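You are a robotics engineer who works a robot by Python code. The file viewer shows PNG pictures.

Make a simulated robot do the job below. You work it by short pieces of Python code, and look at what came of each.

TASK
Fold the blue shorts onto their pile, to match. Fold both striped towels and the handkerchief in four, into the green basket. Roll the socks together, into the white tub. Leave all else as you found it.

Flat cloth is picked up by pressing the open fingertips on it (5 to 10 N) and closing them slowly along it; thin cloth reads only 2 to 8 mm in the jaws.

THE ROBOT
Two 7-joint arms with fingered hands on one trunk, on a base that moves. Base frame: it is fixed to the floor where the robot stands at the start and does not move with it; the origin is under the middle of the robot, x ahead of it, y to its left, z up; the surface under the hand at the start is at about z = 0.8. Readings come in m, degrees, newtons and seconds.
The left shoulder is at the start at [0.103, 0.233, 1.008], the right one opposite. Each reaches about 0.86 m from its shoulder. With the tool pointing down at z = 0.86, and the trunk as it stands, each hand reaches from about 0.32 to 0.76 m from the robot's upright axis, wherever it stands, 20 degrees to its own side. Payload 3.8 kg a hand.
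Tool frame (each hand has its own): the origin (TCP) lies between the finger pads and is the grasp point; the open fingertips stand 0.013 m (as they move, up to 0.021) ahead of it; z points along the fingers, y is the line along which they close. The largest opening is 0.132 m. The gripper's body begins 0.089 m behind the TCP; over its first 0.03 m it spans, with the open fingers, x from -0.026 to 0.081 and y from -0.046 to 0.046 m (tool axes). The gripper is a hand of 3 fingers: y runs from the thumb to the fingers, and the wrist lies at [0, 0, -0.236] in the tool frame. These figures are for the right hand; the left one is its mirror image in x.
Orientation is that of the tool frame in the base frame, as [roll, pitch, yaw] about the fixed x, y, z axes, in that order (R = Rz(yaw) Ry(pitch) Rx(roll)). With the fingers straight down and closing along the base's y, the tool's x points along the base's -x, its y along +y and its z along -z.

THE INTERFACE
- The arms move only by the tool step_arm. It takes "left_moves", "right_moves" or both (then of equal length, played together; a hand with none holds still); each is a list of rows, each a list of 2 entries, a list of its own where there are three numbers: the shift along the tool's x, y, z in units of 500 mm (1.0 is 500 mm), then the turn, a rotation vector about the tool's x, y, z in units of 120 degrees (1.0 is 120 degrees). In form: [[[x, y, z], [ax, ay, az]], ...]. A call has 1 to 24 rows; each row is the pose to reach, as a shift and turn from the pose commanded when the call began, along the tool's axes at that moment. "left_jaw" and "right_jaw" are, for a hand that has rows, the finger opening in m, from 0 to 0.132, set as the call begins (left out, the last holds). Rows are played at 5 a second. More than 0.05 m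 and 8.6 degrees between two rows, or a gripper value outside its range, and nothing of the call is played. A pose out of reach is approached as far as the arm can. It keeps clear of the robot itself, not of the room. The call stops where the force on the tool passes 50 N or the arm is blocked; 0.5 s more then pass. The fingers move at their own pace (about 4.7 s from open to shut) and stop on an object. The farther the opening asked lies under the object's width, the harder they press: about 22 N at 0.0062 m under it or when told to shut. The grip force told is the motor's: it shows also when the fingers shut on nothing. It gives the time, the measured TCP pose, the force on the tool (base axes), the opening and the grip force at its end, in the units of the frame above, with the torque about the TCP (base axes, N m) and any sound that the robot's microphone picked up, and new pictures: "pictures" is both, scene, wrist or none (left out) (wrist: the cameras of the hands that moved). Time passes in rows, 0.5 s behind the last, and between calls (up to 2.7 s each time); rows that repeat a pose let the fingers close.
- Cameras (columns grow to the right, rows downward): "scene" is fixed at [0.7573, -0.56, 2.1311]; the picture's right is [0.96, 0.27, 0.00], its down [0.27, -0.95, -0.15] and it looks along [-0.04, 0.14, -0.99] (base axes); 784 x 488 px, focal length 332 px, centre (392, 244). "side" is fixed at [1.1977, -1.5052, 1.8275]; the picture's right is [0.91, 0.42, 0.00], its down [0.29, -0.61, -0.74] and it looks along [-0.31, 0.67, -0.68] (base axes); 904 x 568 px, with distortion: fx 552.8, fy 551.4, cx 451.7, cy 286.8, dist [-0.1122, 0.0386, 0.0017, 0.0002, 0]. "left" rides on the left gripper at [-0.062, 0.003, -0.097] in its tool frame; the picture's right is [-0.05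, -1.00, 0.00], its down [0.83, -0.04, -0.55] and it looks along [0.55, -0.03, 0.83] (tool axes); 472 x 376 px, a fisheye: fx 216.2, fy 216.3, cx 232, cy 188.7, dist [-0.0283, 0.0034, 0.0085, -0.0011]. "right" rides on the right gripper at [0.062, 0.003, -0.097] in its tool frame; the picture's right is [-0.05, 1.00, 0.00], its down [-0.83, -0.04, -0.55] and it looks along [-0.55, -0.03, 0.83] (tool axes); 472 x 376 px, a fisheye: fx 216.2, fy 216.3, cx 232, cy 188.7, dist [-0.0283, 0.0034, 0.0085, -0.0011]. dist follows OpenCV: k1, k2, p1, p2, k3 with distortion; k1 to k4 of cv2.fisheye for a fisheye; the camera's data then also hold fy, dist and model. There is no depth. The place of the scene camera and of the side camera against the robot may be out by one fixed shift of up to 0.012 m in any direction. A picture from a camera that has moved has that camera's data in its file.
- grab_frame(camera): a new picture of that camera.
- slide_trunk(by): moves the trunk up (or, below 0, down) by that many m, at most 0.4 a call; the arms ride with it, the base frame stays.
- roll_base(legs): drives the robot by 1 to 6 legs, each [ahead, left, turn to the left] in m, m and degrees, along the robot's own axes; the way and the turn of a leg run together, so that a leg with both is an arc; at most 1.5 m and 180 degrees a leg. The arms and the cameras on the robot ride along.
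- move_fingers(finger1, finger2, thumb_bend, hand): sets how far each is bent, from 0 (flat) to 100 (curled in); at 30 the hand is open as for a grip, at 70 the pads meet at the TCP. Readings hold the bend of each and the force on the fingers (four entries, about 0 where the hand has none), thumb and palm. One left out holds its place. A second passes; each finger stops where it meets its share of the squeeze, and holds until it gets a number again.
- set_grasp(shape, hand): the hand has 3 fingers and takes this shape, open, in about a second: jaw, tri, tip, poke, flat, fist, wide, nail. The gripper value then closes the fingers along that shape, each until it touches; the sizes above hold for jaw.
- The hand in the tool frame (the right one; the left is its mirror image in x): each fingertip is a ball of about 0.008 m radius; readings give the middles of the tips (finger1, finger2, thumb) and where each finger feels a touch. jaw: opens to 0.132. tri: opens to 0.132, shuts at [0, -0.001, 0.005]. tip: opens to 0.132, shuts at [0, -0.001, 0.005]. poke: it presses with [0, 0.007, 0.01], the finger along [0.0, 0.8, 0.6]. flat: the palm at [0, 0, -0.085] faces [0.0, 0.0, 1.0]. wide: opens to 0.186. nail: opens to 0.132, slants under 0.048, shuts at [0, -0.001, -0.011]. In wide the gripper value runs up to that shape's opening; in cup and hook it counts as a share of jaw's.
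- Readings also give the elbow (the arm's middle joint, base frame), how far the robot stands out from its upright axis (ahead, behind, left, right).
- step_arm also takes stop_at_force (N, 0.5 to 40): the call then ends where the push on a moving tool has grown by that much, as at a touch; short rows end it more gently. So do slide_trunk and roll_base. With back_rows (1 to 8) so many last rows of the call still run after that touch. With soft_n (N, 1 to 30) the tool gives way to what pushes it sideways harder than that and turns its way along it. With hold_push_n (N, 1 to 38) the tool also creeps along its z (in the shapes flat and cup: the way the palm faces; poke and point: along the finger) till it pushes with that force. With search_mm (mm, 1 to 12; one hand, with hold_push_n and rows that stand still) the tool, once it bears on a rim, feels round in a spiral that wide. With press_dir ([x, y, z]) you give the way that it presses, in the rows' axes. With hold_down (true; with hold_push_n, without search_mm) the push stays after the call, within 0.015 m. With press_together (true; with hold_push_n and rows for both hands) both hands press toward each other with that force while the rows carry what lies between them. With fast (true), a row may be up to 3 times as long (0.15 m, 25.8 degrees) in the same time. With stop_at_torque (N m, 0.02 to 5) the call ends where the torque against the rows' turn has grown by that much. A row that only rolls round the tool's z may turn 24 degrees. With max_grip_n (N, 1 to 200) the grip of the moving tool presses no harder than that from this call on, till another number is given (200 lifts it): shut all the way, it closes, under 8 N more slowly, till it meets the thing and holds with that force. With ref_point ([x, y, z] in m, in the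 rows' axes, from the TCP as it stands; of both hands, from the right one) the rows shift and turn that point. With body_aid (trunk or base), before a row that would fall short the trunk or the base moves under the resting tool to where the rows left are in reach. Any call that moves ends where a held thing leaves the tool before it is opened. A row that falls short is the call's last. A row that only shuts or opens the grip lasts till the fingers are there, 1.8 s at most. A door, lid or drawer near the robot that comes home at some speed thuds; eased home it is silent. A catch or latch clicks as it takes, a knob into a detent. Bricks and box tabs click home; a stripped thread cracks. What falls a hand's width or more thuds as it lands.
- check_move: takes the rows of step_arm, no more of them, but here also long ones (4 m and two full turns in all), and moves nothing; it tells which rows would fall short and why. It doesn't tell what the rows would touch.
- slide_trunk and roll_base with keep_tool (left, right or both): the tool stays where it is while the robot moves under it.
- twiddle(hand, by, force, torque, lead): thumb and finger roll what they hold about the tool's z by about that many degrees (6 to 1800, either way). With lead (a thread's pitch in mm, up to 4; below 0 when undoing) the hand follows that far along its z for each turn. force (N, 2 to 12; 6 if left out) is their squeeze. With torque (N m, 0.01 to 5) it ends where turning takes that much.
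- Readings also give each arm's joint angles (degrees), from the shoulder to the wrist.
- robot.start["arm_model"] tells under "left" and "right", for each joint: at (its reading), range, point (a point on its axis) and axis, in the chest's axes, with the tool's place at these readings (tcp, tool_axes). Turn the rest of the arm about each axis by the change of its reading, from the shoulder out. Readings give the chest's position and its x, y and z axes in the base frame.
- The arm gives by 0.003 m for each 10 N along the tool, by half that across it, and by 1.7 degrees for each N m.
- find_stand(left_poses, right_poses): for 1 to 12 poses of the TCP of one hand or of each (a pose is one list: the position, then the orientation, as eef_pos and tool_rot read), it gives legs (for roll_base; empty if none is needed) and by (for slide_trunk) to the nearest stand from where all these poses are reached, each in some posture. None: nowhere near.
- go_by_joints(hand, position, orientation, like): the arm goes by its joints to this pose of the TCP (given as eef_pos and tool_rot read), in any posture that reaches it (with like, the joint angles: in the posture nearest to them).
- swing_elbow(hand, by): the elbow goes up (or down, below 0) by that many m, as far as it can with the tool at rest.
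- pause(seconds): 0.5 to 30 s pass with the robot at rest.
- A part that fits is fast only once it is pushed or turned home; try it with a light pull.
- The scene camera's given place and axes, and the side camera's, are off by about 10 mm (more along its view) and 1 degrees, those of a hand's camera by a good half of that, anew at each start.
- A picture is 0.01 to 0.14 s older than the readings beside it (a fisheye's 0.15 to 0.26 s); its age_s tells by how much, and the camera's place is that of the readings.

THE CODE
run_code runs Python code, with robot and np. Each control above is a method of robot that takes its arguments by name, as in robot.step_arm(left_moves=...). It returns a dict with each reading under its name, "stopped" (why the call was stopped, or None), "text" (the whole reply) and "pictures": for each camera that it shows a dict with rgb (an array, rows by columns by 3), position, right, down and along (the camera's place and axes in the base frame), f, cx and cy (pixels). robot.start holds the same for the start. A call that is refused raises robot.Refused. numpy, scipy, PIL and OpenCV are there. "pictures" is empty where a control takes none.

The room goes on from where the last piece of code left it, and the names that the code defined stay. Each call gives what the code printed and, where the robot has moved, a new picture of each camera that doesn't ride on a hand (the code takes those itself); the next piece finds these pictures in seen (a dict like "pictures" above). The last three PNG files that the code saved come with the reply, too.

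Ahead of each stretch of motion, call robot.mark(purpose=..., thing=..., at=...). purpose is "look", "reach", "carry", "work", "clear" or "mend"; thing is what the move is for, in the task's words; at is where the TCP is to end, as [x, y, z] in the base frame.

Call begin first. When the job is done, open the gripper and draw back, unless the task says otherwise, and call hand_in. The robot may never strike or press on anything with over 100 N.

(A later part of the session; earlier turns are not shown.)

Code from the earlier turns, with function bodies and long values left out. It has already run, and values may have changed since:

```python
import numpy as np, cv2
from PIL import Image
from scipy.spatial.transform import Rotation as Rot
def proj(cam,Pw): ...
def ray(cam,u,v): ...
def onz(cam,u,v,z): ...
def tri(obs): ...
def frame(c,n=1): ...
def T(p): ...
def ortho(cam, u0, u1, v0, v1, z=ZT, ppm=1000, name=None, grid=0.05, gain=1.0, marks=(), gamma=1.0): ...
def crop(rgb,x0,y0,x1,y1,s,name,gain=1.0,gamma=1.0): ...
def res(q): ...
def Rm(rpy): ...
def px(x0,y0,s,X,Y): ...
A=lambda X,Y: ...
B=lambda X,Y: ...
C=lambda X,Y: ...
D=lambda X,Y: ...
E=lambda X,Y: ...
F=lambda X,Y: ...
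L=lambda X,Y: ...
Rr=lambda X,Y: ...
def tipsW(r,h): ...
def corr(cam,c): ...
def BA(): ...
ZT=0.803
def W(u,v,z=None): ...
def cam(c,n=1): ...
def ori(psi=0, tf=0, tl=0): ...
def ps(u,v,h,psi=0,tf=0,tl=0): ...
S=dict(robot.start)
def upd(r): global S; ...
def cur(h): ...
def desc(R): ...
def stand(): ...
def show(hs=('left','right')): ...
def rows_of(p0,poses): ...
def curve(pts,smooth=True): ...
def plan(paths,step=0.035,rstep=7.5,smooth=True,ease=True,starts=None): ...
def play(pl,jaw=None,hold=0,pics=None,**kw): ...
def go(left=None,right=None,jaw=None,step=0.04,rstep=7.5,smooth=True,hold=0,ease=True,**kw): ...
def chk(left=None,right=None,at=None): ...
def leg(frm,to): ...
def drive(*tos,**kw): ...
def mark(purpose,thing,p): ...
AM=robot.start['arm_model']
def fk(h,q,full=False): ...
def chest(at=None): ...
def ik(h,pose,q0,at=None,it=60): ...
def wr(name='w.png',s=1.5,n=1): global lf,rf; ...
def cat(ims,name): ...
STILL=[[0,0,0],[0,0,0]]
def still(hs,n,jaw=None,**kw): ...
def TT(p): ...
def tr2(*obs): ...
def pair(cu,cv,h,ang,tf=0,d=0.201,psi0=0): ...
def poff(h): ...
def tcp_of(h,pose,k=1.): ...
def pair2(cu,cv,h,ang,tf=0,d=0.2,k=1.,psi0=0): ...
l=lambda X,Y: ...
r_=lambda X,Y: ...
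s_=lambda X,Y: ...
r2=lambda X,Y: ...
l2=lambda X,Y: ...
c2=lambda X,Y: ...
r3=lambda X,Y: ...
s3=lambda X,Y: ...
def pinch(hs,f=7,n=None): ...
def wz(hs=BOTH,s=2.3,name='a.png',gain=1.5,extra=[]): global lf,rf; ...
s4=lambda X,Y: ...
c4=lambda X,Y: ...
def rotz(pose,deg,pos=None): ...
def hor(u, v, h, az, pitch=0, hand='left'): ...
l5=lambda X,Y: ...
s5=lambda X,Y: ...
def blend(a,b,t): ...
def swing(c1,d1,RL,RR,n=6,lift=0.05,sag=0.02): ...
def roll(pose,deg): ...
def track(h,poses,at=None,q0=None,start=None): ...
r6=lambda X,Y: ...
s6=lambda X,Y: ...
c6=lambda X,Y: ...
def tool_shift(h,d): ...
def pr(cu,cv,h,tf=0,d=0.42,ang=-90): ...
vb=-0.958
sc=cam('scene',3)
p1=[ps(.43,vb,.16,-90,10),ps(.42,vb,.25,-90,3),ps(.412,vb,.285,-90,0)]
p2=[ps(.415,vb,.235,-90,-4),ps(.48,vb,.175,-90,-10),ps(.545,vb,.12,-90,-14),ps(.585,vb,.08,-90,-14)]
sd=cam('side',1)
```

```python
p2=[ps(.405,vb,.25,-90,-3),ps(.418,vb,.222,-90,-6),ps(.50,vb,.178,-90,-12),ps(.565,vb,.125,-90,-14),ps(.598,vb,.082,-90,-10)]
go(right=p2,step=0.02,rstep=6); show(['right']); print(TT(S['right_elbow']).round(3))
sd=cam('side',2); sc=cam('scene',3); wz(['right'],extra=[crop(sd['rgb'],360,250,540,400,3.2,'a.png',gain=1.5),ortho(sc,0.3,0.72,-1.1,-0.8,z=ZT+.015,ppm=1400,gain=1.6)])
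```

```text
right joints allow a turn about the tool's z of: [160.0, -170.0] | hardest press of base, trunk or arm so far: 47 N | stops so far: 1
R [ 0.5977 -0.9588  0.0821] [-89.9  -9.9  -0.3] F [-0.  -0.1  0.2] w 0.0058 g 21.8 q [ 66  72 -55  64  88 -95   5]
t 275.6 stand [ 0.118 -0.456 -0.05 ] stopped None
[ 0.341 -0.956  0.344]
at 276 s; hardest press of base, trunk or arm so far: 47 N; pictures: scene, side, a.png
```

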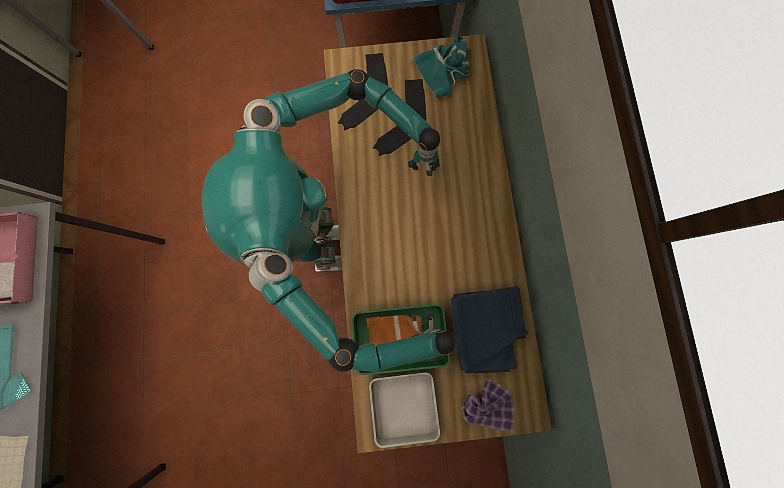

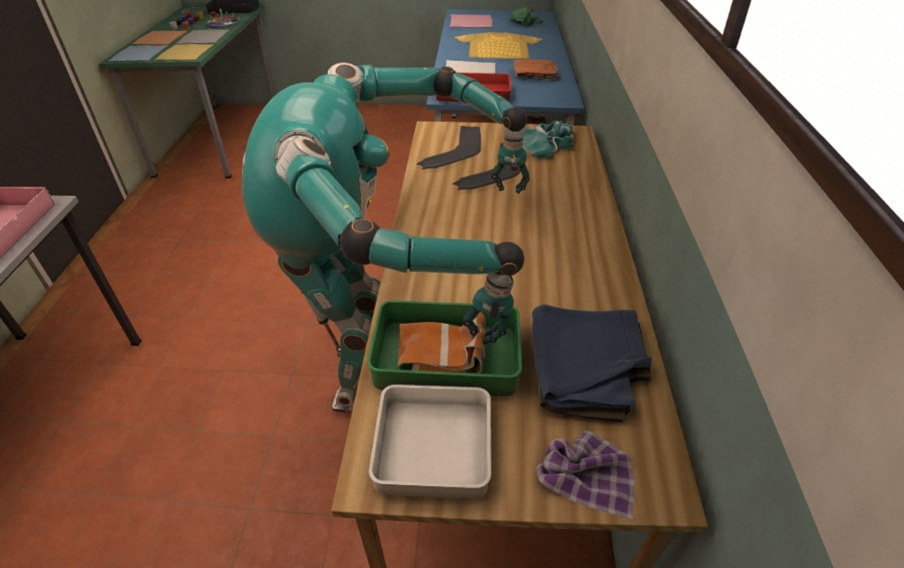

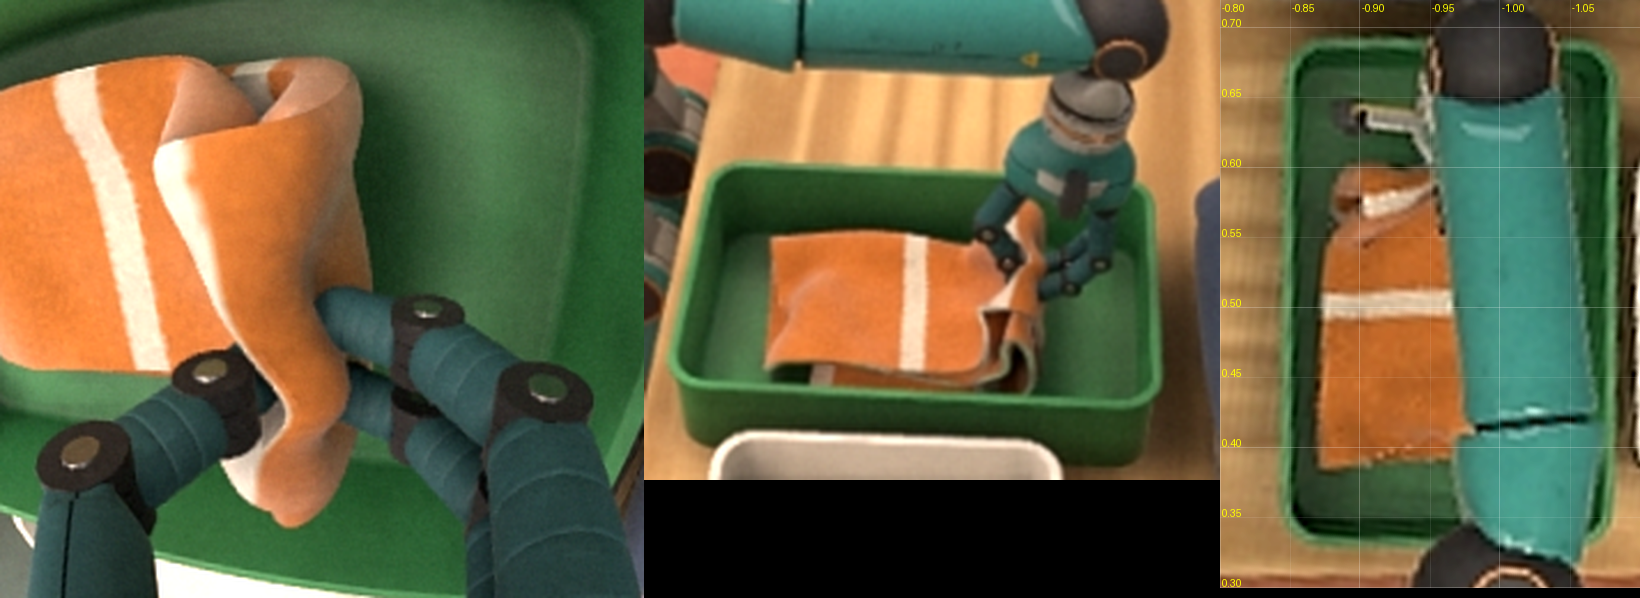

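```python
p1=[ps(.52,vb,.16,-90,-8),ps(.43,vb,.235,-90,-4),ps(.385,vb,.258,-90,-2),ps(.372,vb,.238,-90,-3)]
p2=[ps(.385,vb,.216,-90,-5),ps(.45,vb,.20,-90,-9),ps(.53,vb,.152,-90,-14),ps(.588,vb,.10,-90,-14),ps(.604,vb,.082,-90,-10)]
track('right',p1+p2)
mark('mend','orange striped towel',p2[-1])
go(right=p1,step=0.022); go(right=p2,step=0.018,rstep=6); show(['right'])
sd=cam('side',2); sc=cam('scene',3); wz(['right'],extra=[crop(sd['rgb'],360,250,540,400,3.2,'a.png',gain=1.5),ortho(sc,0.3,0.72,-1.1,-0.8,z=ZT+.015,ppm=1400,gain=1.6)])
```

```text
r [ 0.52  -0.958  0.16 ] [-90.  -8.   0.] [ 59  92 -49  90  98 -95  14] el [ 0.26 -1.    0.41] OK
r [ 0.43  -0.958  0.235] [-90.  -4.  -0.] [ 53 118 -46 109 114 -85  12] el [ 0.15 -0.99  0.51] OK
r [ 0.385 -0.958  0.258] [-90.  -2.   0.] [ 54 132 -51 116 121 -78   6] el [ 0.1  -0.96  0.55] OK
r [ 0.372 -0.958  0.238] [-90.  -3.   0.] [ 54 133 -54 119 121 -75   5] el [ 0.1  -0.96  0.55] OK
r [ 0.385 -0.958  0.216] [-90.  -5.   0.] [ 51 127 -53 117 118 -76   8] el [ 0.12 -0.97  0.54] OK
r [ 0.45  -0.958  0.2  ] [-90.  -9.  -0.] [ 50 107 -42 103 108 -92  14] el [ 0.19 -1.    0.46] OK
r [ 0.53  -0.958  0.152] [-90. -14.  -0.] [  59   83  -43   81   93 -105   12] el [ 0.29 -0.99  0.37] OK
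r [ 0.588 -0.958  0.1  ] [-90. -14.  -0.] [  65   70  -48   62   84 -103    4] el [ 0.35 -0.95  0.34] OK
r [ 0.604 -0.958  0.082] [-90. -10.   0.] [ 63  69 -47  62  83 -98   4] el [ 0.35 -0.95  0.33] OK
right joints allow a turn about the tool's z of: [180.0, -180.0] | hardest press of base, trunk or arm so far: 47 N | stops so far: 1
right joints allow a turn about the tool's z of: [160.0, -170.0] | hardest press of base, trunk or arm so far: 47 N | stops so far: 1
R [ 0.6053 -0.958   0.0825] [-89.9  -9.9  -0.2] F [ 0.4 -0.1 -0.3] w 0.0058 g 22.2 q [ 67  70 -55  61  87 -95   4]
t 283.2 stand [ 0.118 -0.456 -0.05 ] stopped None
at 283 s; hardest press of base, trunk or arm so far: 47 N; pictures: scene, side, a.png
```

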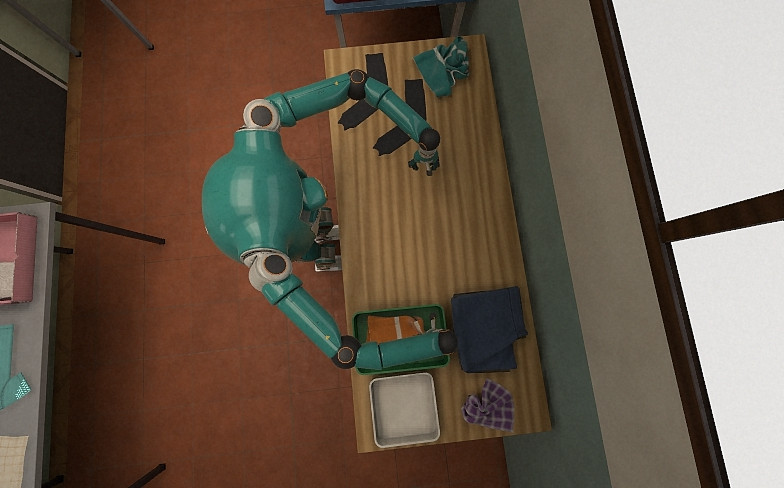

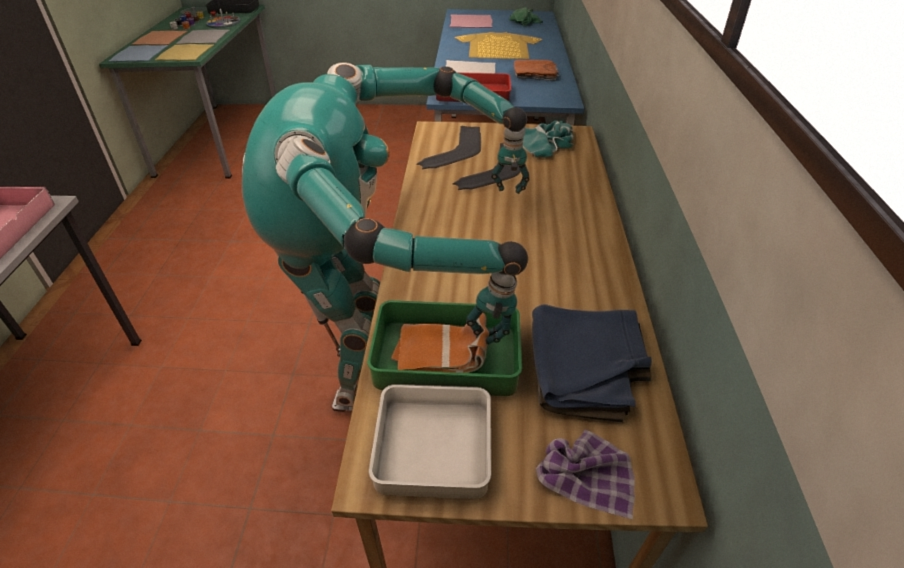

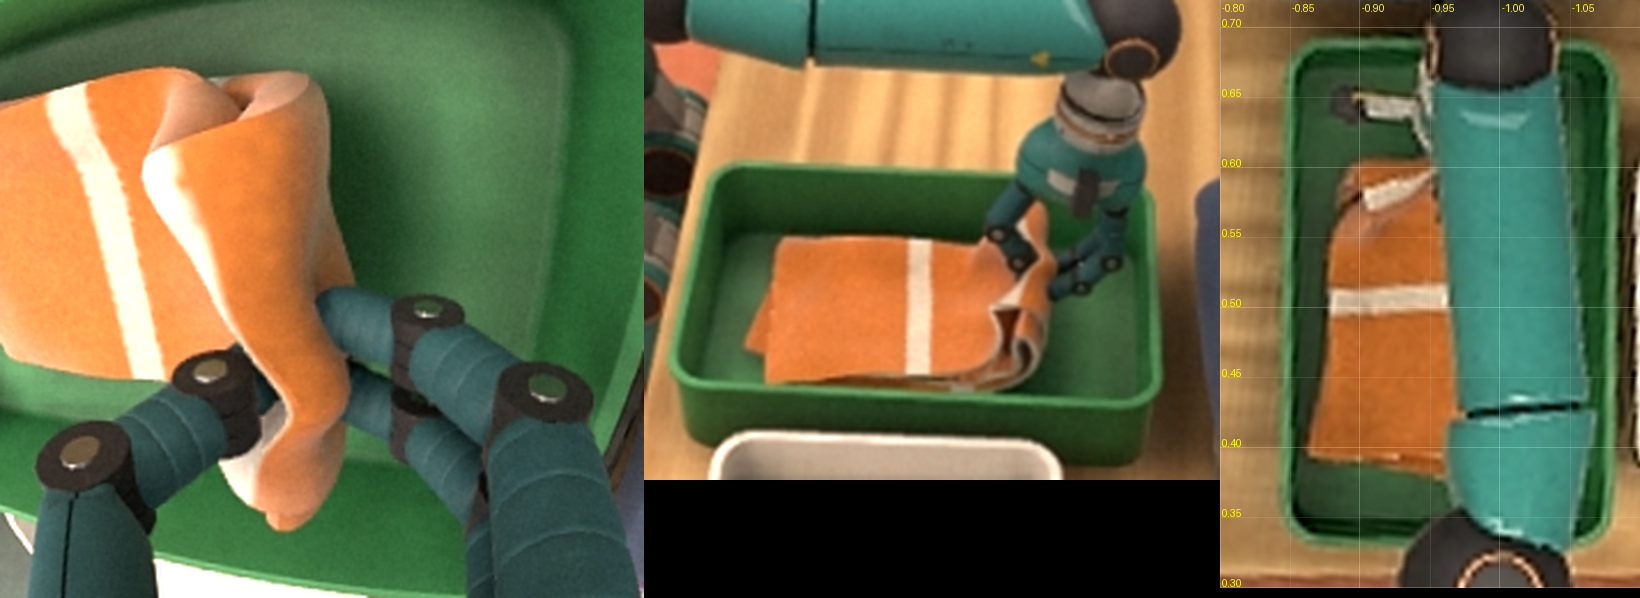

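```python
mark('clear','orange striped towel',ps(.62,-.93,.17))
go(right=ps(.61,vb,.074,-90,-8),step=0.01)
still(['right'],3,jaw=0.036)
go(right=[ps(.625,vb,.085,-90,-2),ps(.63,vb,.12,-90,0),ps(.61,-.90,.17,-88,0)],step=0.022); show(['right'])
sd=cam('side',2); sc=cam('scene',3); wz(['right'],extra=[crop(sd['rgb'],360,250,540,400,3.2,'a.png',gain=1.5),ortho(sc,0.3,0.72,-1.1,-0.8,z=ZT+.015,ppm=1400,gain=1.6)])
```

```text
right joints allow a turn about the tool's z of: [160.0, -170.0] | hardest press of base, trunk or arm so far: 47 N | stops so far: 1
hardest press of base, trunk or arm so far: 47 N | stops so far: 1
right joints allow a turn about the tool's z of: [150.0, -190.0] | hardest press of base, trunk or arm so far: 47 N | stops so far: 1
R [ 0.6095 -0.8996  0.1689] [-87.9  -0.1  -0.4] F [ 0.6 -0.2  0.2] w 0.0377 g 0.0 q [ 70  79 -50  83  90 -94  18]
t 287.4 stand [ 0.118 -0.456 -0.05 ] stopped None
at 287 s; hardest press of base, trunk or arm so far: 47 N; pictures: scene, side, a.png
```

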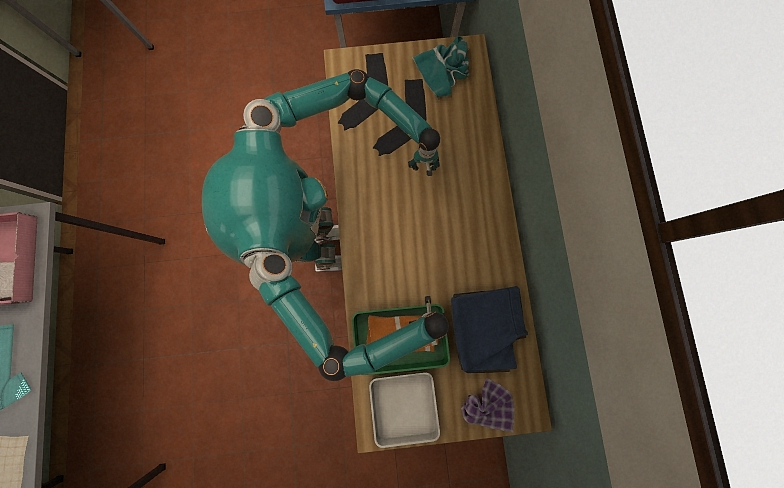

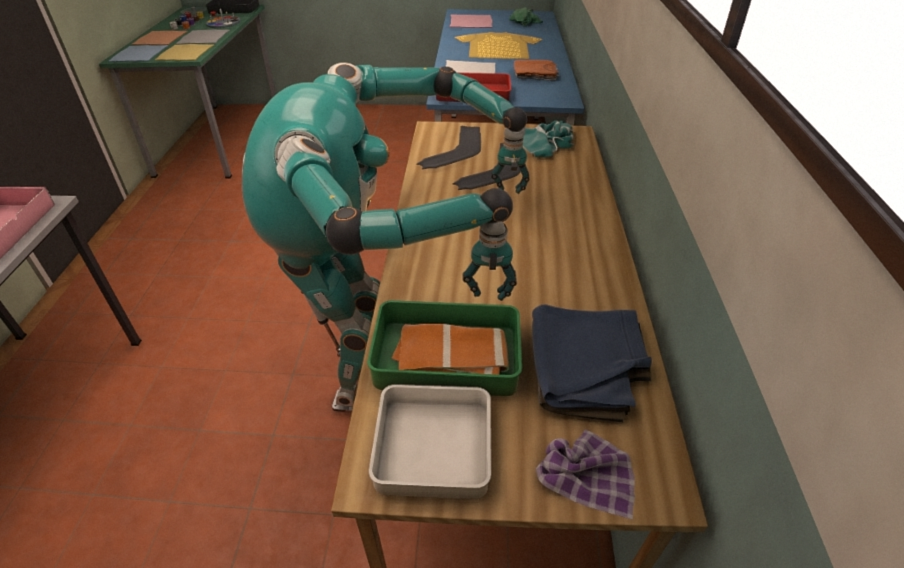

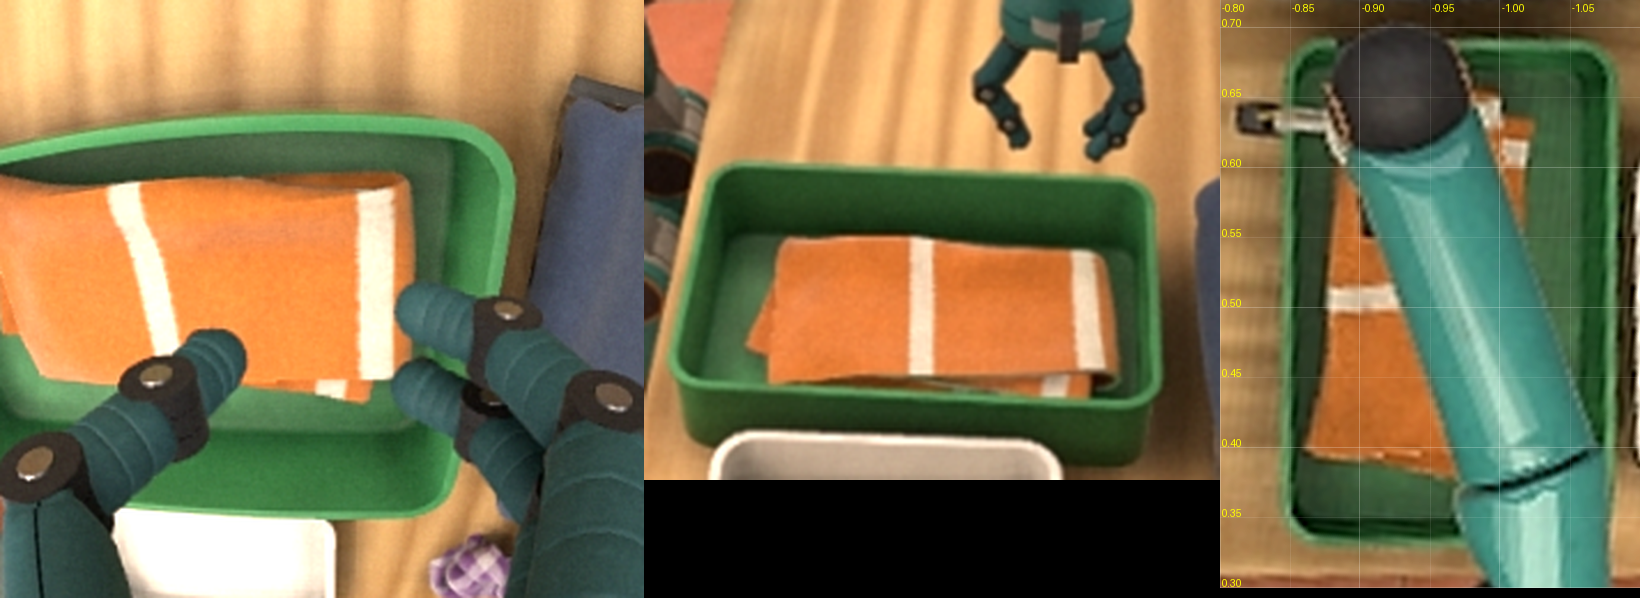

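```python
sc=cam('scene',6); sd=cam('side',4)
tr2((sc,(324,9)),(sd,(427,104.5))); print(TT(onz(sd,583,109,ZT)).round(3),TT(onz(sd,427,104,ZT)).round(3))
cat([ortho(sc,0.6,1.0,-0.05,0.36,z=ZT+.005,ppm=1500,gain=1.7)],'a.png')
at=(0.116,0.13,18)
track('right',[ps(.66,.05,.15,-75),ps(.725,.21,.06,-70),ps(.725,.21,.015,-70),ps(.70,.16,.3,-70,15,15),ps(.62,.10,.60,-72,10,45)],at)
```

```text
[ 0.3265  0.564  -0.0334] [array([ 0.7, -0.1]), array([-0.7,  0. ])]
[1.025 0.489 0.   ] [0.337 0.494 0.   ]
r [0.66 0.05 0.15] [-75.  -0.   0.] [ 77  61 -54  96  86 -97  53] el [ 0.52 -0.21  0.35] OK
r [0.725 0.21  0.06 ] [-70.  -0.   0.] [ 86  27 -63  49  76 -88  36] el [ 0.53 -0.02  0.31] OK
r [0.725 0.21  0.015] [-70.  -0.   0.] [ 83  24 -64  44  74 -83  33] el [ 0.53 -0.01  0.29] OK
r [0.7  0.16 0.3 ] [-70.  15.  15.] [ 91  55 -48  91  83 -94  52] el [ 0.54 -0.16  0.41] OK
r [0.62 0.1  0.6 ] [-72.  10.  45.] [ 109   65  -26   77  109 -103   55] el [ 0.5  -0.2   0.51] OK
at 287 s; hardest press of base, trunk or arm so far: 47 N; pictures: a.png
```

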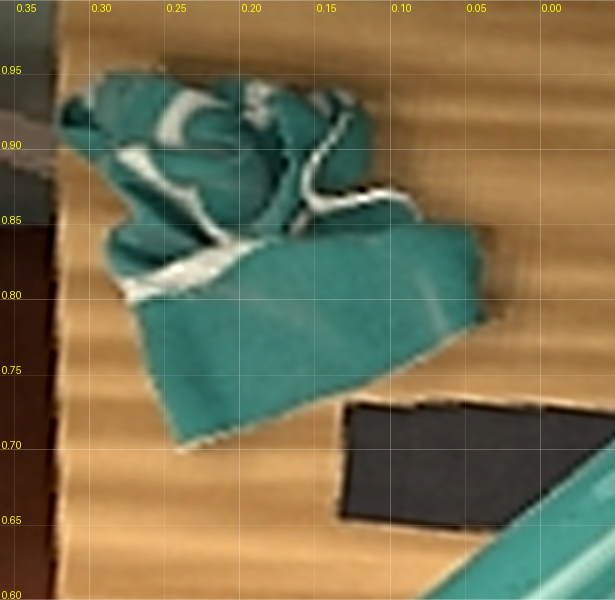

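```python
mark('reach','teal striped towel',ps(.73,.216,.016))
go(left=ps(.62,-.30,.21,-85,10,-35),right=ps(.66,-.62,.15,-86),jaw={'right':0.056,'left':0.045},step=0.045)
drive((0.114,0.12,17)); show()
go(right=ps(.728,.215,.055,-67.5)); show(['right'])
rf=cam('right',2); a=crop(rf['rgb'],92,30,372,290,2,'a.png',gain=1.5)
cat([a,ortho(rf,0.66,0.84,0.12,0.30,z=ZT+.004,ppm=2900,gain=1.6,grid=0.02,marks=[T(p) for p in tipsW(S,'right')])],'a.png')
```

```text
left joints allow a turn about the tool's z of: [40.0, -350.0] | right joints allow a turn about the tool's z of: [130.0, -210.0] | hardest press of base, trunk or arm so far: 47 N | stops so far: 1
STOPPED: stopped in leg 1: the robot was blocked (the scanner: something stands in the base's way); the commanded pose is now the measured one
L [0.5563 0.3924 0.21  ] [-68.2  19.5 -30.6] F [ 0.  -0.2  0.5] w 0.0442 g 0.1 q [  72   71  -50  103  -74   65 -130]
R [0.6837 0.0967 0.1512] [-69.5   0.3   0.4] F [ 0.4 -0.3  0.3] w 0.0558 g 0.1 q [ 84  46 -56  81  81 -98  46]
t 299.0 stand [ 0.116  0.097 16.25 ] stopped stopped in leg 1: the robot was blocked (the scanner: something stands in the base's way); the commanded pose is now the measured one
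right joints allow a turn about the tool's z of: [150.0, -200.0] | hardest press of base, trunk or arm so far: 47 N | stops so far: 2
R [0.7277 0.2154 0.055 ] [-67.6   0.1   0.1] F [ 0.3 -0.2  0.3] w 0.0558 g 0.0 q [ 90  14 -62  30  74 -86  26]
t 300.5 stand [ 0.116  0.097 16.25 ] stopped None
at 300 s; hardest press of base, trunk or arm so far: 47 N; pictures: scene, side, a.png
```

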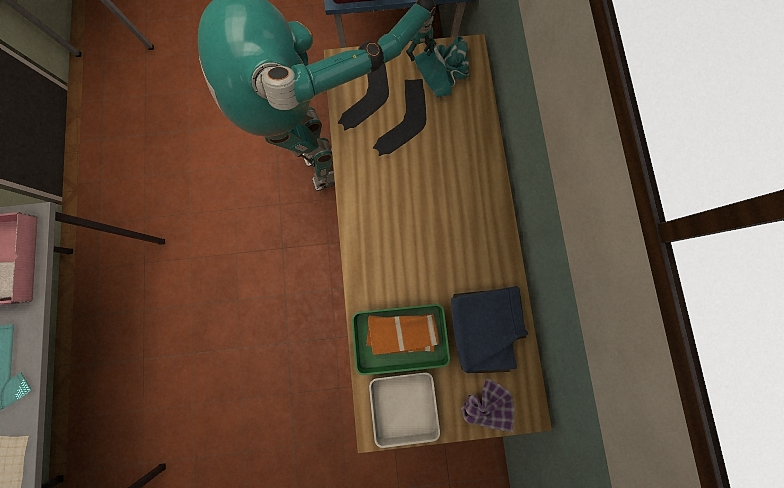

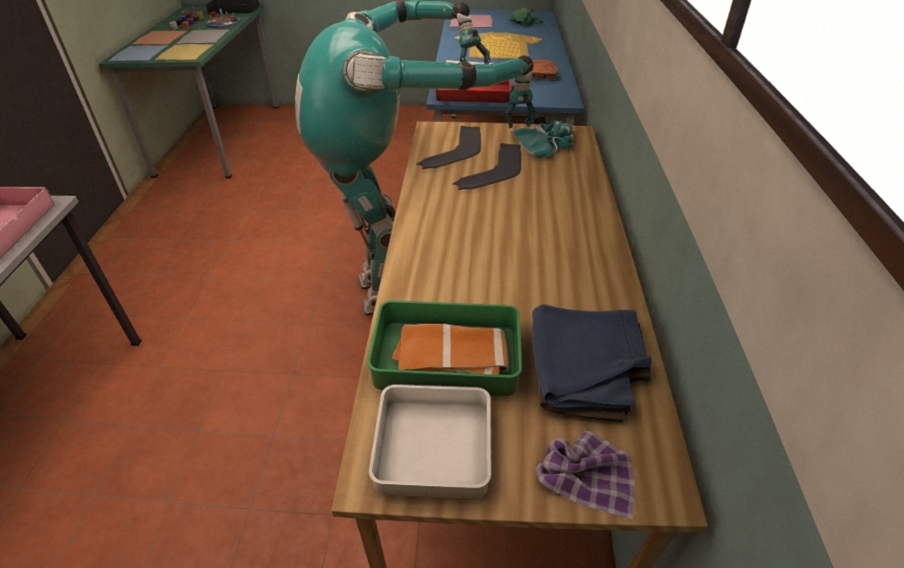

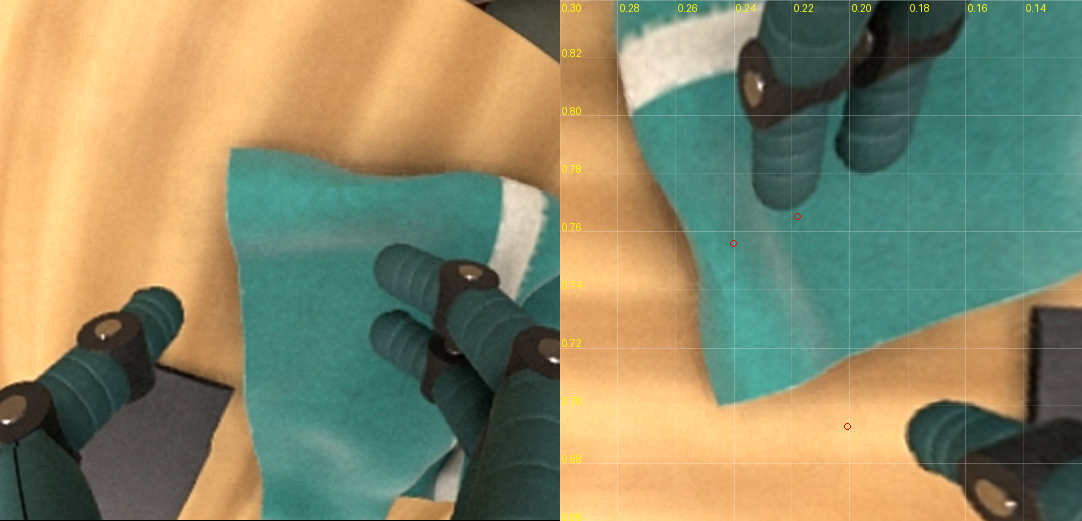

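```python
go(right=ps(.733,.218,.022,-68),step=0.02)
pinch(['right']); wz(['right'])
```

```text
right hand out of reach, approached as far as the arm can: row 2 (row 2: the arm is stretched; short by 0.008 m and 0.0 degrees) | right joints allow a turn about the tool's z of: [160.0, -190.0] | hardest press of base, trunk or arm so far: 47 N | stops so far: 2
right hand out of reach, approached as far as the arm can: row 3 (row 3: the arm is stretched; short by 0.0 m and 0.0 degrees) | hardest press of base, trunk or arm so far: 47 N | stops so far: 2
R [0.73   0.2156 0.0221] [-67.7  -0.   -0.2] F [0.4 0.6 0.3] w 0.0558 g 0.1 q [ 92   4 -59   8  72 -80  15]
t 302.5 stand [ 0.116  0.097 16.25 ] stopped None
right hand out of reach, approached as far as the arm can: row 8 (row 8: the arm is stretched; short by 0.0 m and 0.0 degrees) | hardest press of base, trunk or arm so far: 47 N | stops so far: 2
R [0.7296 0.2146 0.015 ] [-67.6   0.1  -0.2] F [2.2 0.6 5.5] w 0.0 g 22.2 q [ 91   5 -59  10  72 -80  16]
t 306.3 stand [ 0.116  0.097 16.25 ] stopped None
[[0.0113, -0.0007, 0.0042], [-0.0125, 0.0001, 0.0054], [-0.0005, -0.0022, 0.0039]]
at 306 s; hardest press of base, trunk or arm so far: 47 N; pictures: scene, side, a.png
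```

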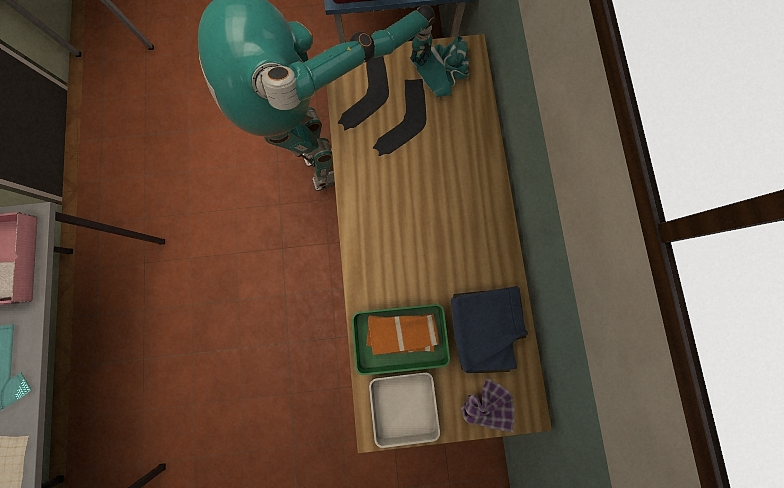

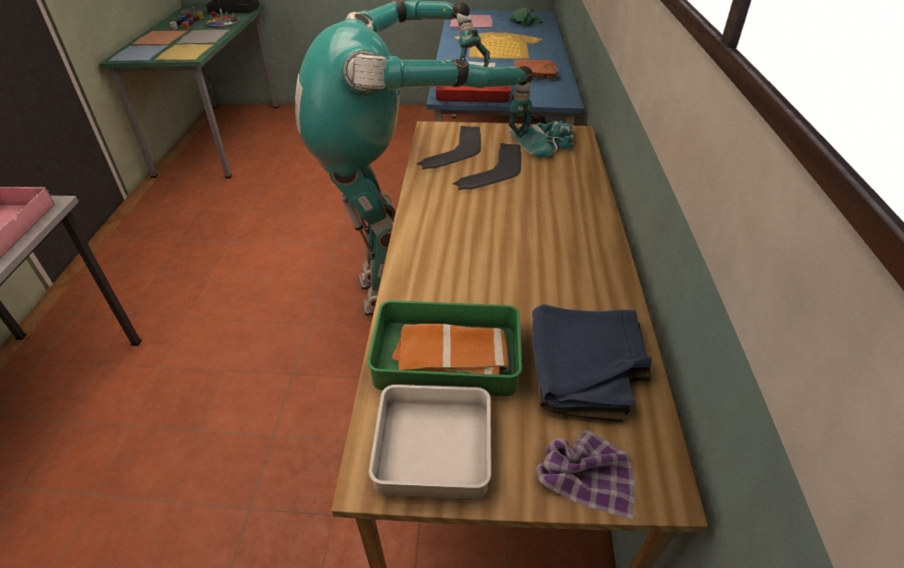

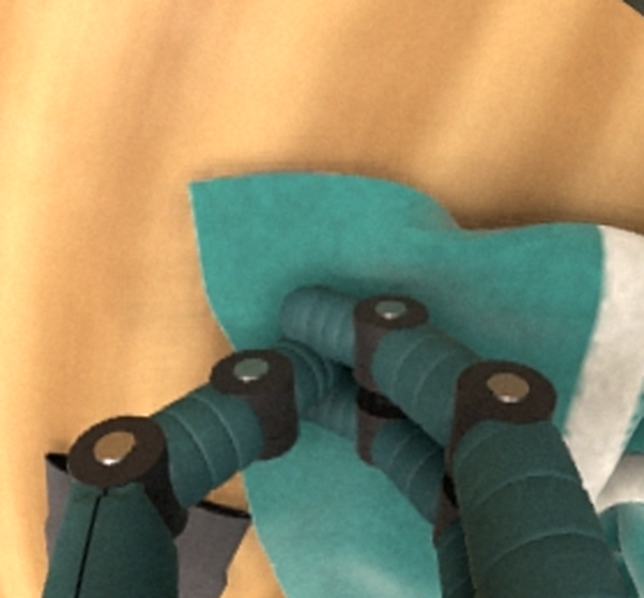

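```python
def pinch(hs,f=7,n=None):
    for k in range(3):
        still(hs,5 if k==0 else 3,hold_push_n=f)
        if all(S[h+'_force'][2]>0.55*f for h in hs): break
    show(hs)
    if not all(S[h+'_force'][2]>0.55*f for h in hs): print('NO PRESS'); return False
    w=max(S[h+'_gripper_width'] for h in hs)
    still(hs,n or int(np.ceil(w/0.028*5))+1,jaw=0,hold_push_n=f); show(hs)
    for h in hs: print(S[h+'_fingertips'])
    return True
_skip=('left_','right_','clock','trunk','robot x','stands','chest','left joints','right joints','hardest','stops so far')
def _extra(r):
    e=[l for l in r['text'].split('\n') if not any(l.startswith(x) for x in _skip)]
    if e:print(' | '.join(e))
def still(hs,n,jaw=None,**kw):
    a={h+'_moves':[STILL]*n for h in hs}
    if jaw is not None:
        for h in hs:
            g=jaw.get(h) if isinstance(jaw,dict) else jaw
            if g is not None:a[h+'_jaw']=float(g)
    r=upd(robot.step_arm(**a,**kw)); _extra(r); return r
def play(pl,jaw=None,hold=0,pics=None,**kw):
    hs=list(pl); pl={h:list(pl[h])+[pl[h][-1]]*hold for h in hs}; N=len(pl[hs[0]]); k=int(np.ceil(N/24)); idx=np.array_split(np.arange(N),k)
    for j,ii in enumerate(idx):
        a={h+'_moves':rows_of(cur(h),[pl[h][i] for i in ii]) for h in hs}
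        if jaw is not None and j==0:
            for h in hs:
                g=jaw.get(h) if isinstance(jaw,dict) else jaw
                if g is not None:a[h+'_jaw']=float(g)
        r=upd(robot.step_arm(**a,**kw)); _extra(r)
        if r['stopped']: raise RuntimeError('STOPPED: '+r['stopped'])
    return r
mark('mend','teal striped towel',ps(.733,.218,.016))
go(right=ps(.727,.213,.04,-68),step=0.02)
go(right=ps(.727,.213,.042,-68),jaw=0.056,hold=4)
upd(robot.slide_trunk(by=-0.07,keep_tool='right')); show()
rf=cam('right',2); a=crop(rf['rgb'],92,30,372,290,2,'a.png',gain=1.5)
cat([a,ortho(rf,0.66,0.84,0.12,0.30,z=ZT+.004,ppm=2900,gain=1.6,grid=0.02,marks=[T(p) for p in tipsW(S,'right')])],'a.png')
```

```text
L [0.5563 0.3929 0.1413] [-68.2  19.5 -30.3] F [ 0.1 -0.4  0.7] w 0.0442 g 0.1 q [  70   72  -28  112  -80   74 -123]
R [0.728  0.2135 0.0443] [-68.1   0.1   0.5] F [ 0.5 -0.2  0.2] w 0.0558 g 0.1 q [100  30 -54  60  72 -98  42]
t 310.3 stand [ 0.116  0.097 16.25 ] stopped None
at 310 s; hardest press of base, trunk or arm so far: 47 N; pictures: scene, side, a.png
```

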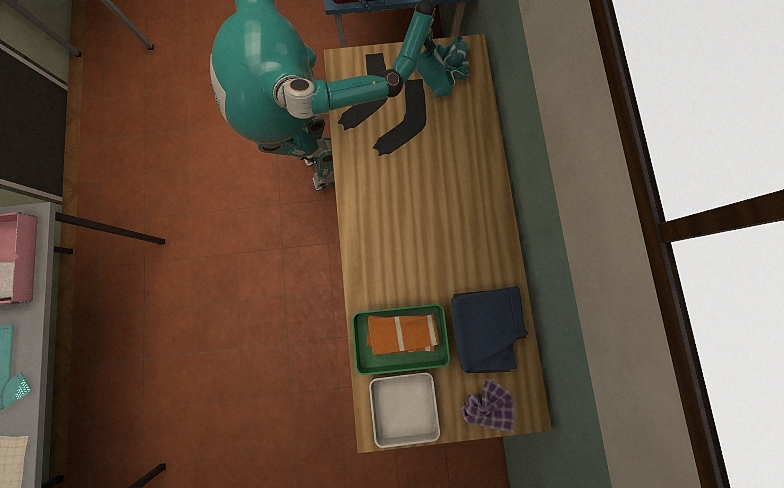

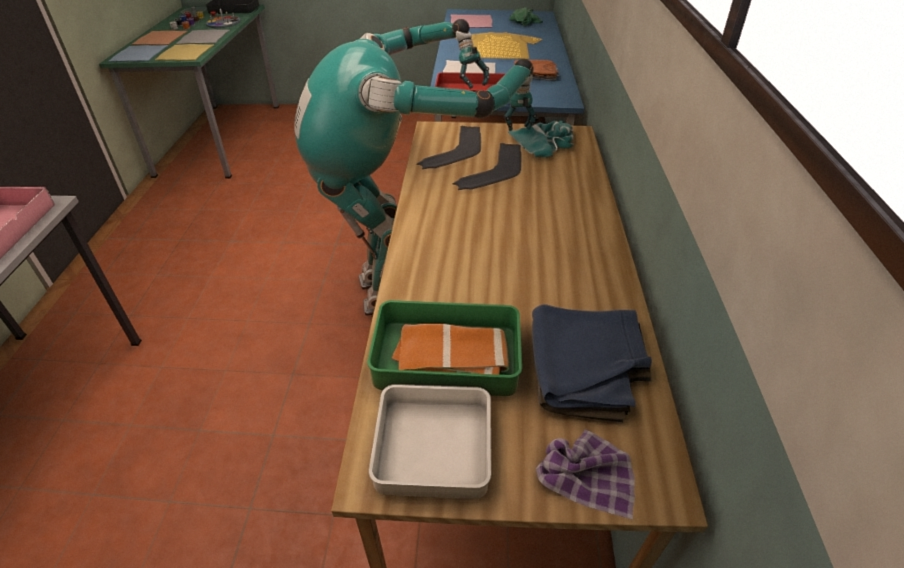

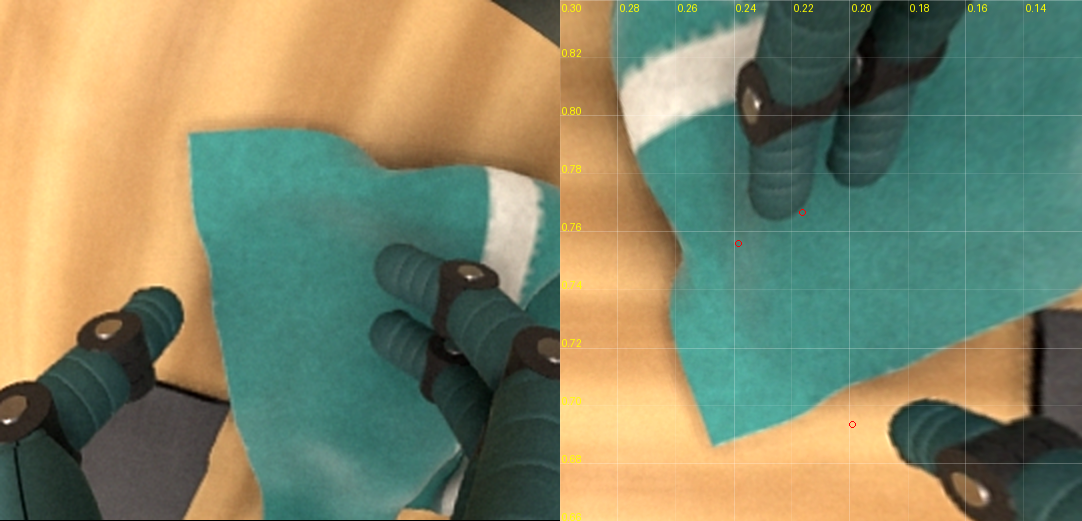

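```python
go(right=ps(.725,.219,.022,-68),step=0.02)
pinch(['right']); wz(['right'])
```

```text
R [0.7246 0.2193 0.0159] [-68.2   0.2   0.1] F [ 0.3 -1.3  7.2] w 0.0561 g 0.1 q [ 98  28 -55  59  70 -96  42]
t 312.5 stand [ 0.116  0.097 16.25 ] stopped None
R [0.7249 0.2194 0.0161] [-68.1   0.   -0.1] F [1.2 0.4 7. ] w 0.0027 g 21.7 q [ 98  28 -55  58  70 -96  42]
t 317.9 stand [ 0.116  0.097 16.25 ] stopped None
[[0.0124, 0.0163, 0.0038], [-0.0114, 0.014, 0.0042], [0.0003, -0.0032, 0.0037]]
at 318 s; hardest press of base, trunk or arm so far: 47 N; pictures: scene, side, a.png
```

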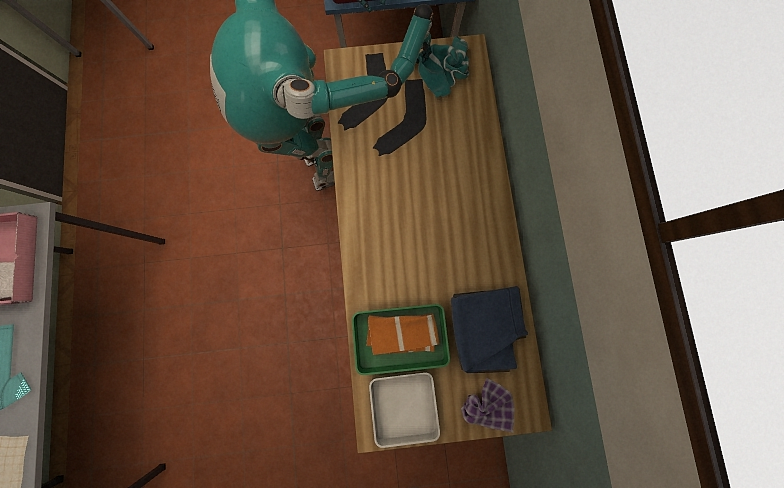

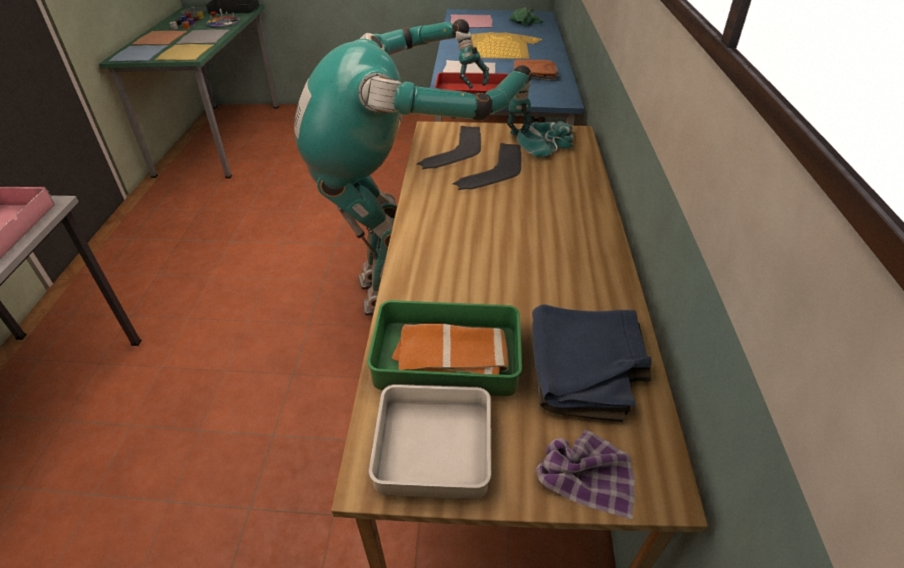

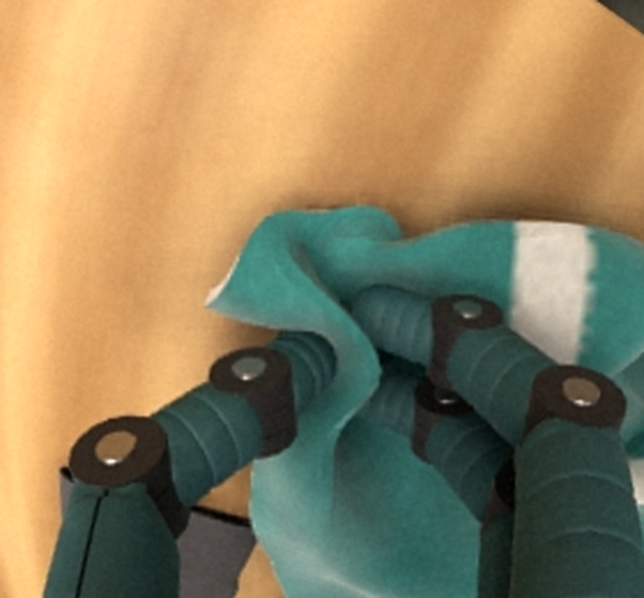

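```python
show()
sc=cam('scene',2); sd=cam('side',2)
ortho(sc,0.25,1.1,-1.45,0.45,ppm=700,name='o.png',gain=1.2)
Image.fromarray(sd['rgb']).save('s.png')
wr()
```

```text
L [0.5561 0.3928 0.1403] [-68.3  19.4 -30.4] F [ 0.1 -0.3  0.7] w 0.0442 g 0.1 q [  70   72  -28  112  -80   74 -123]
R [0.7249 0.2194 0.0161] [-68.1   0.   -0.1] F [1.2 0.4 7. ] w 0.0027 g 21.7 q [ 98  28 -55  58  70 -96  42]
t 317.9 stand [ 0.116  0.097 16.25 ] stopped None
at 318 s; hardest press of base, trunk or arm so far: 47 N; pictures: o.png, s.png, w.png
```

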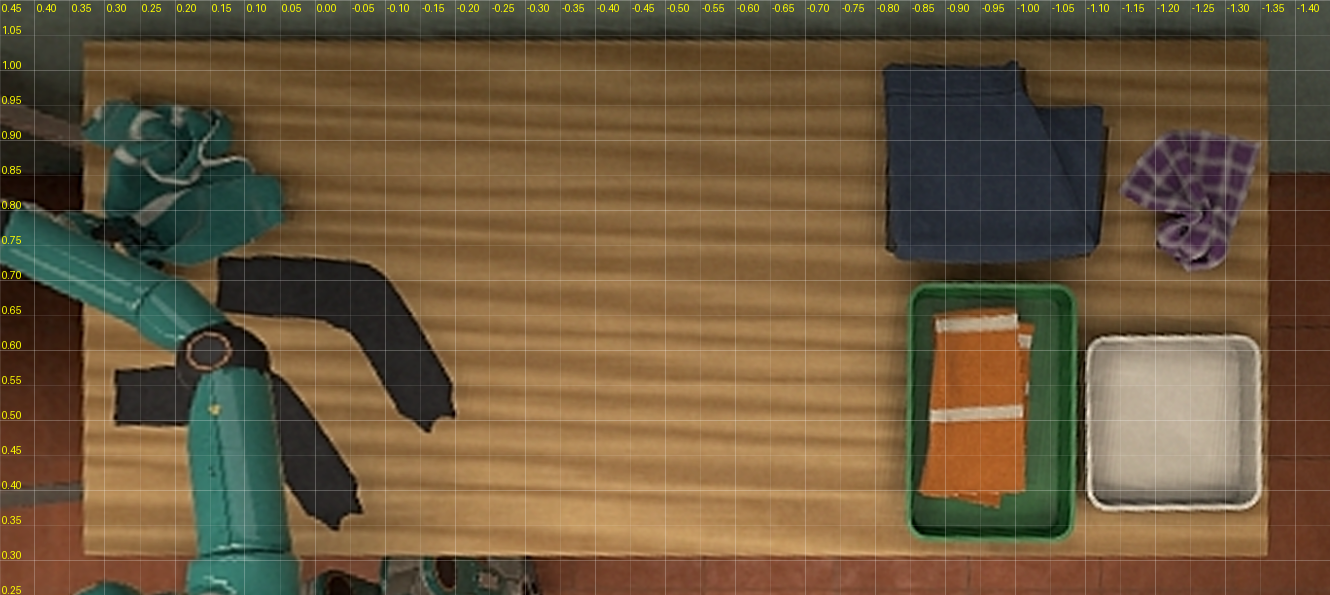

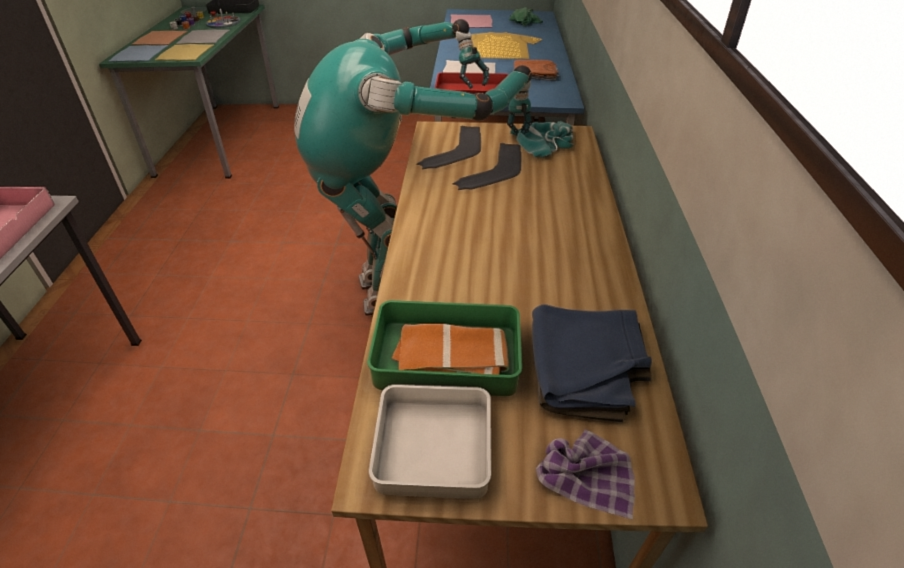

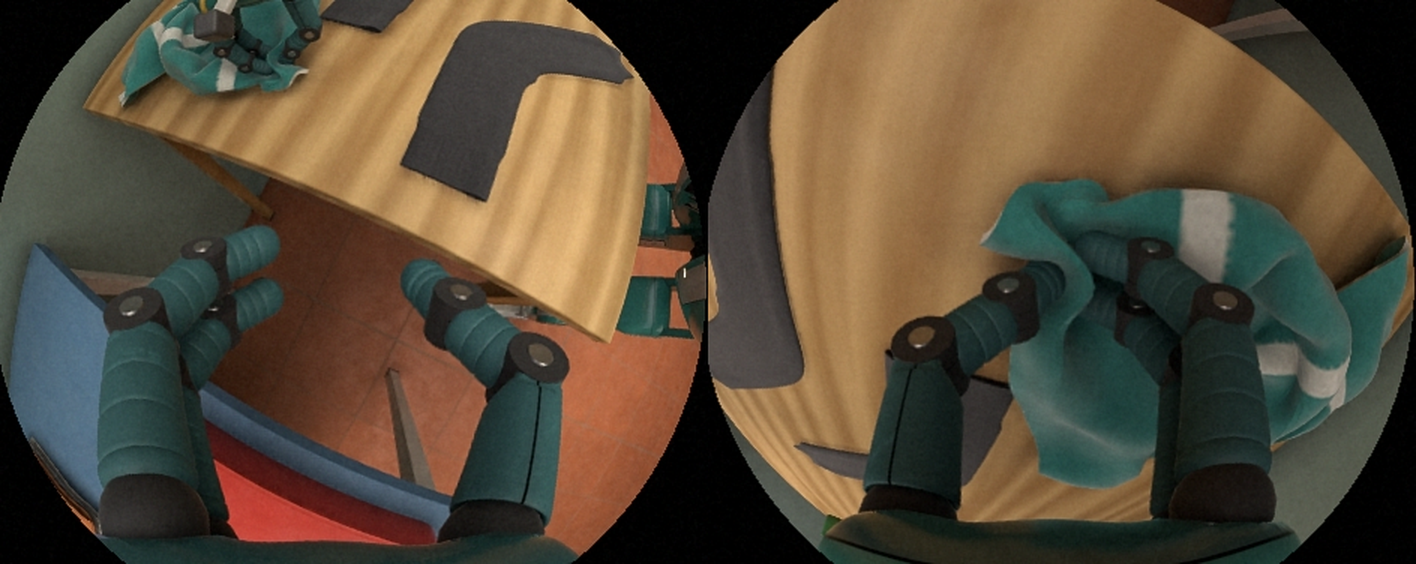

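```python
P=[ps(0.73,0.217,0.08,-68),ps(0.755,0.21,0.22,-70,8,10),ps(0.76,0.2,0.38,-73,15,28),ps(0.70,0.18,0.52,-74,22,40)]
q=track('right',P)
chk(right=P)
print(np.array(AM['right']['range']))
# what that last pose becomes at the work stand
s0=stand(); at=(0.118,-0.456,0)
Rz=Rot.from_euler('z',at[2]-s0[2],degrees=True).as_matrix()
for p,R in [P[-1],cur('left')]:
    print(TT(W(at[0],at[1],0)+Rz@(p-W(s0[0],s0[1],0))).round(3),desc(Rz@R))
```

```text
r [0.73  0.217 0.08 ] [-68.  -0.   0.] [ 103   30  -53   58   73 -102   41] el [ 0.57 -0.03  0.26] OK
r [0.755 0.21  0.22 ] [-70.   8.  10.] [ 111   38  -46   64   75 -103   43] el [ 0.58 -0.06  0.33] OK
r [0.76 0.2  0.38] [-73.  15.  28.] [ 119   44  -35   64   80 -101   45] el [ 0.57 -0.09  0.38] OK
r [0.7  0.18 0.52] [-74.  22.  40.] [ 127   49  -27   71   83 -103   54] el [ 0.56 -0.12  0.43] OK
every row is in reach
right fingertips at the last pose, as now bent (base frame): [[0.591, 0.443, 1.331], [0.605, 0.429, 1.317], [0.584, 0.428, 1.315]]
[[ -66.  170.]
 [ -23.  147.]
 [-147.  147.]
 [   2.  144.]
 [-164.  164.]
 [-115.  115.]
 [-172.  172.]]
[ 0.702 -0.54   0.52 ] [-90.2  32.3  32.2]
[ 0.623 -0.295  0.14 ] [-84.5  10.1 -34.6]
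at 318 s; hardest press of base, trunk or arm so far: 47 N; pictures: scene, side
```

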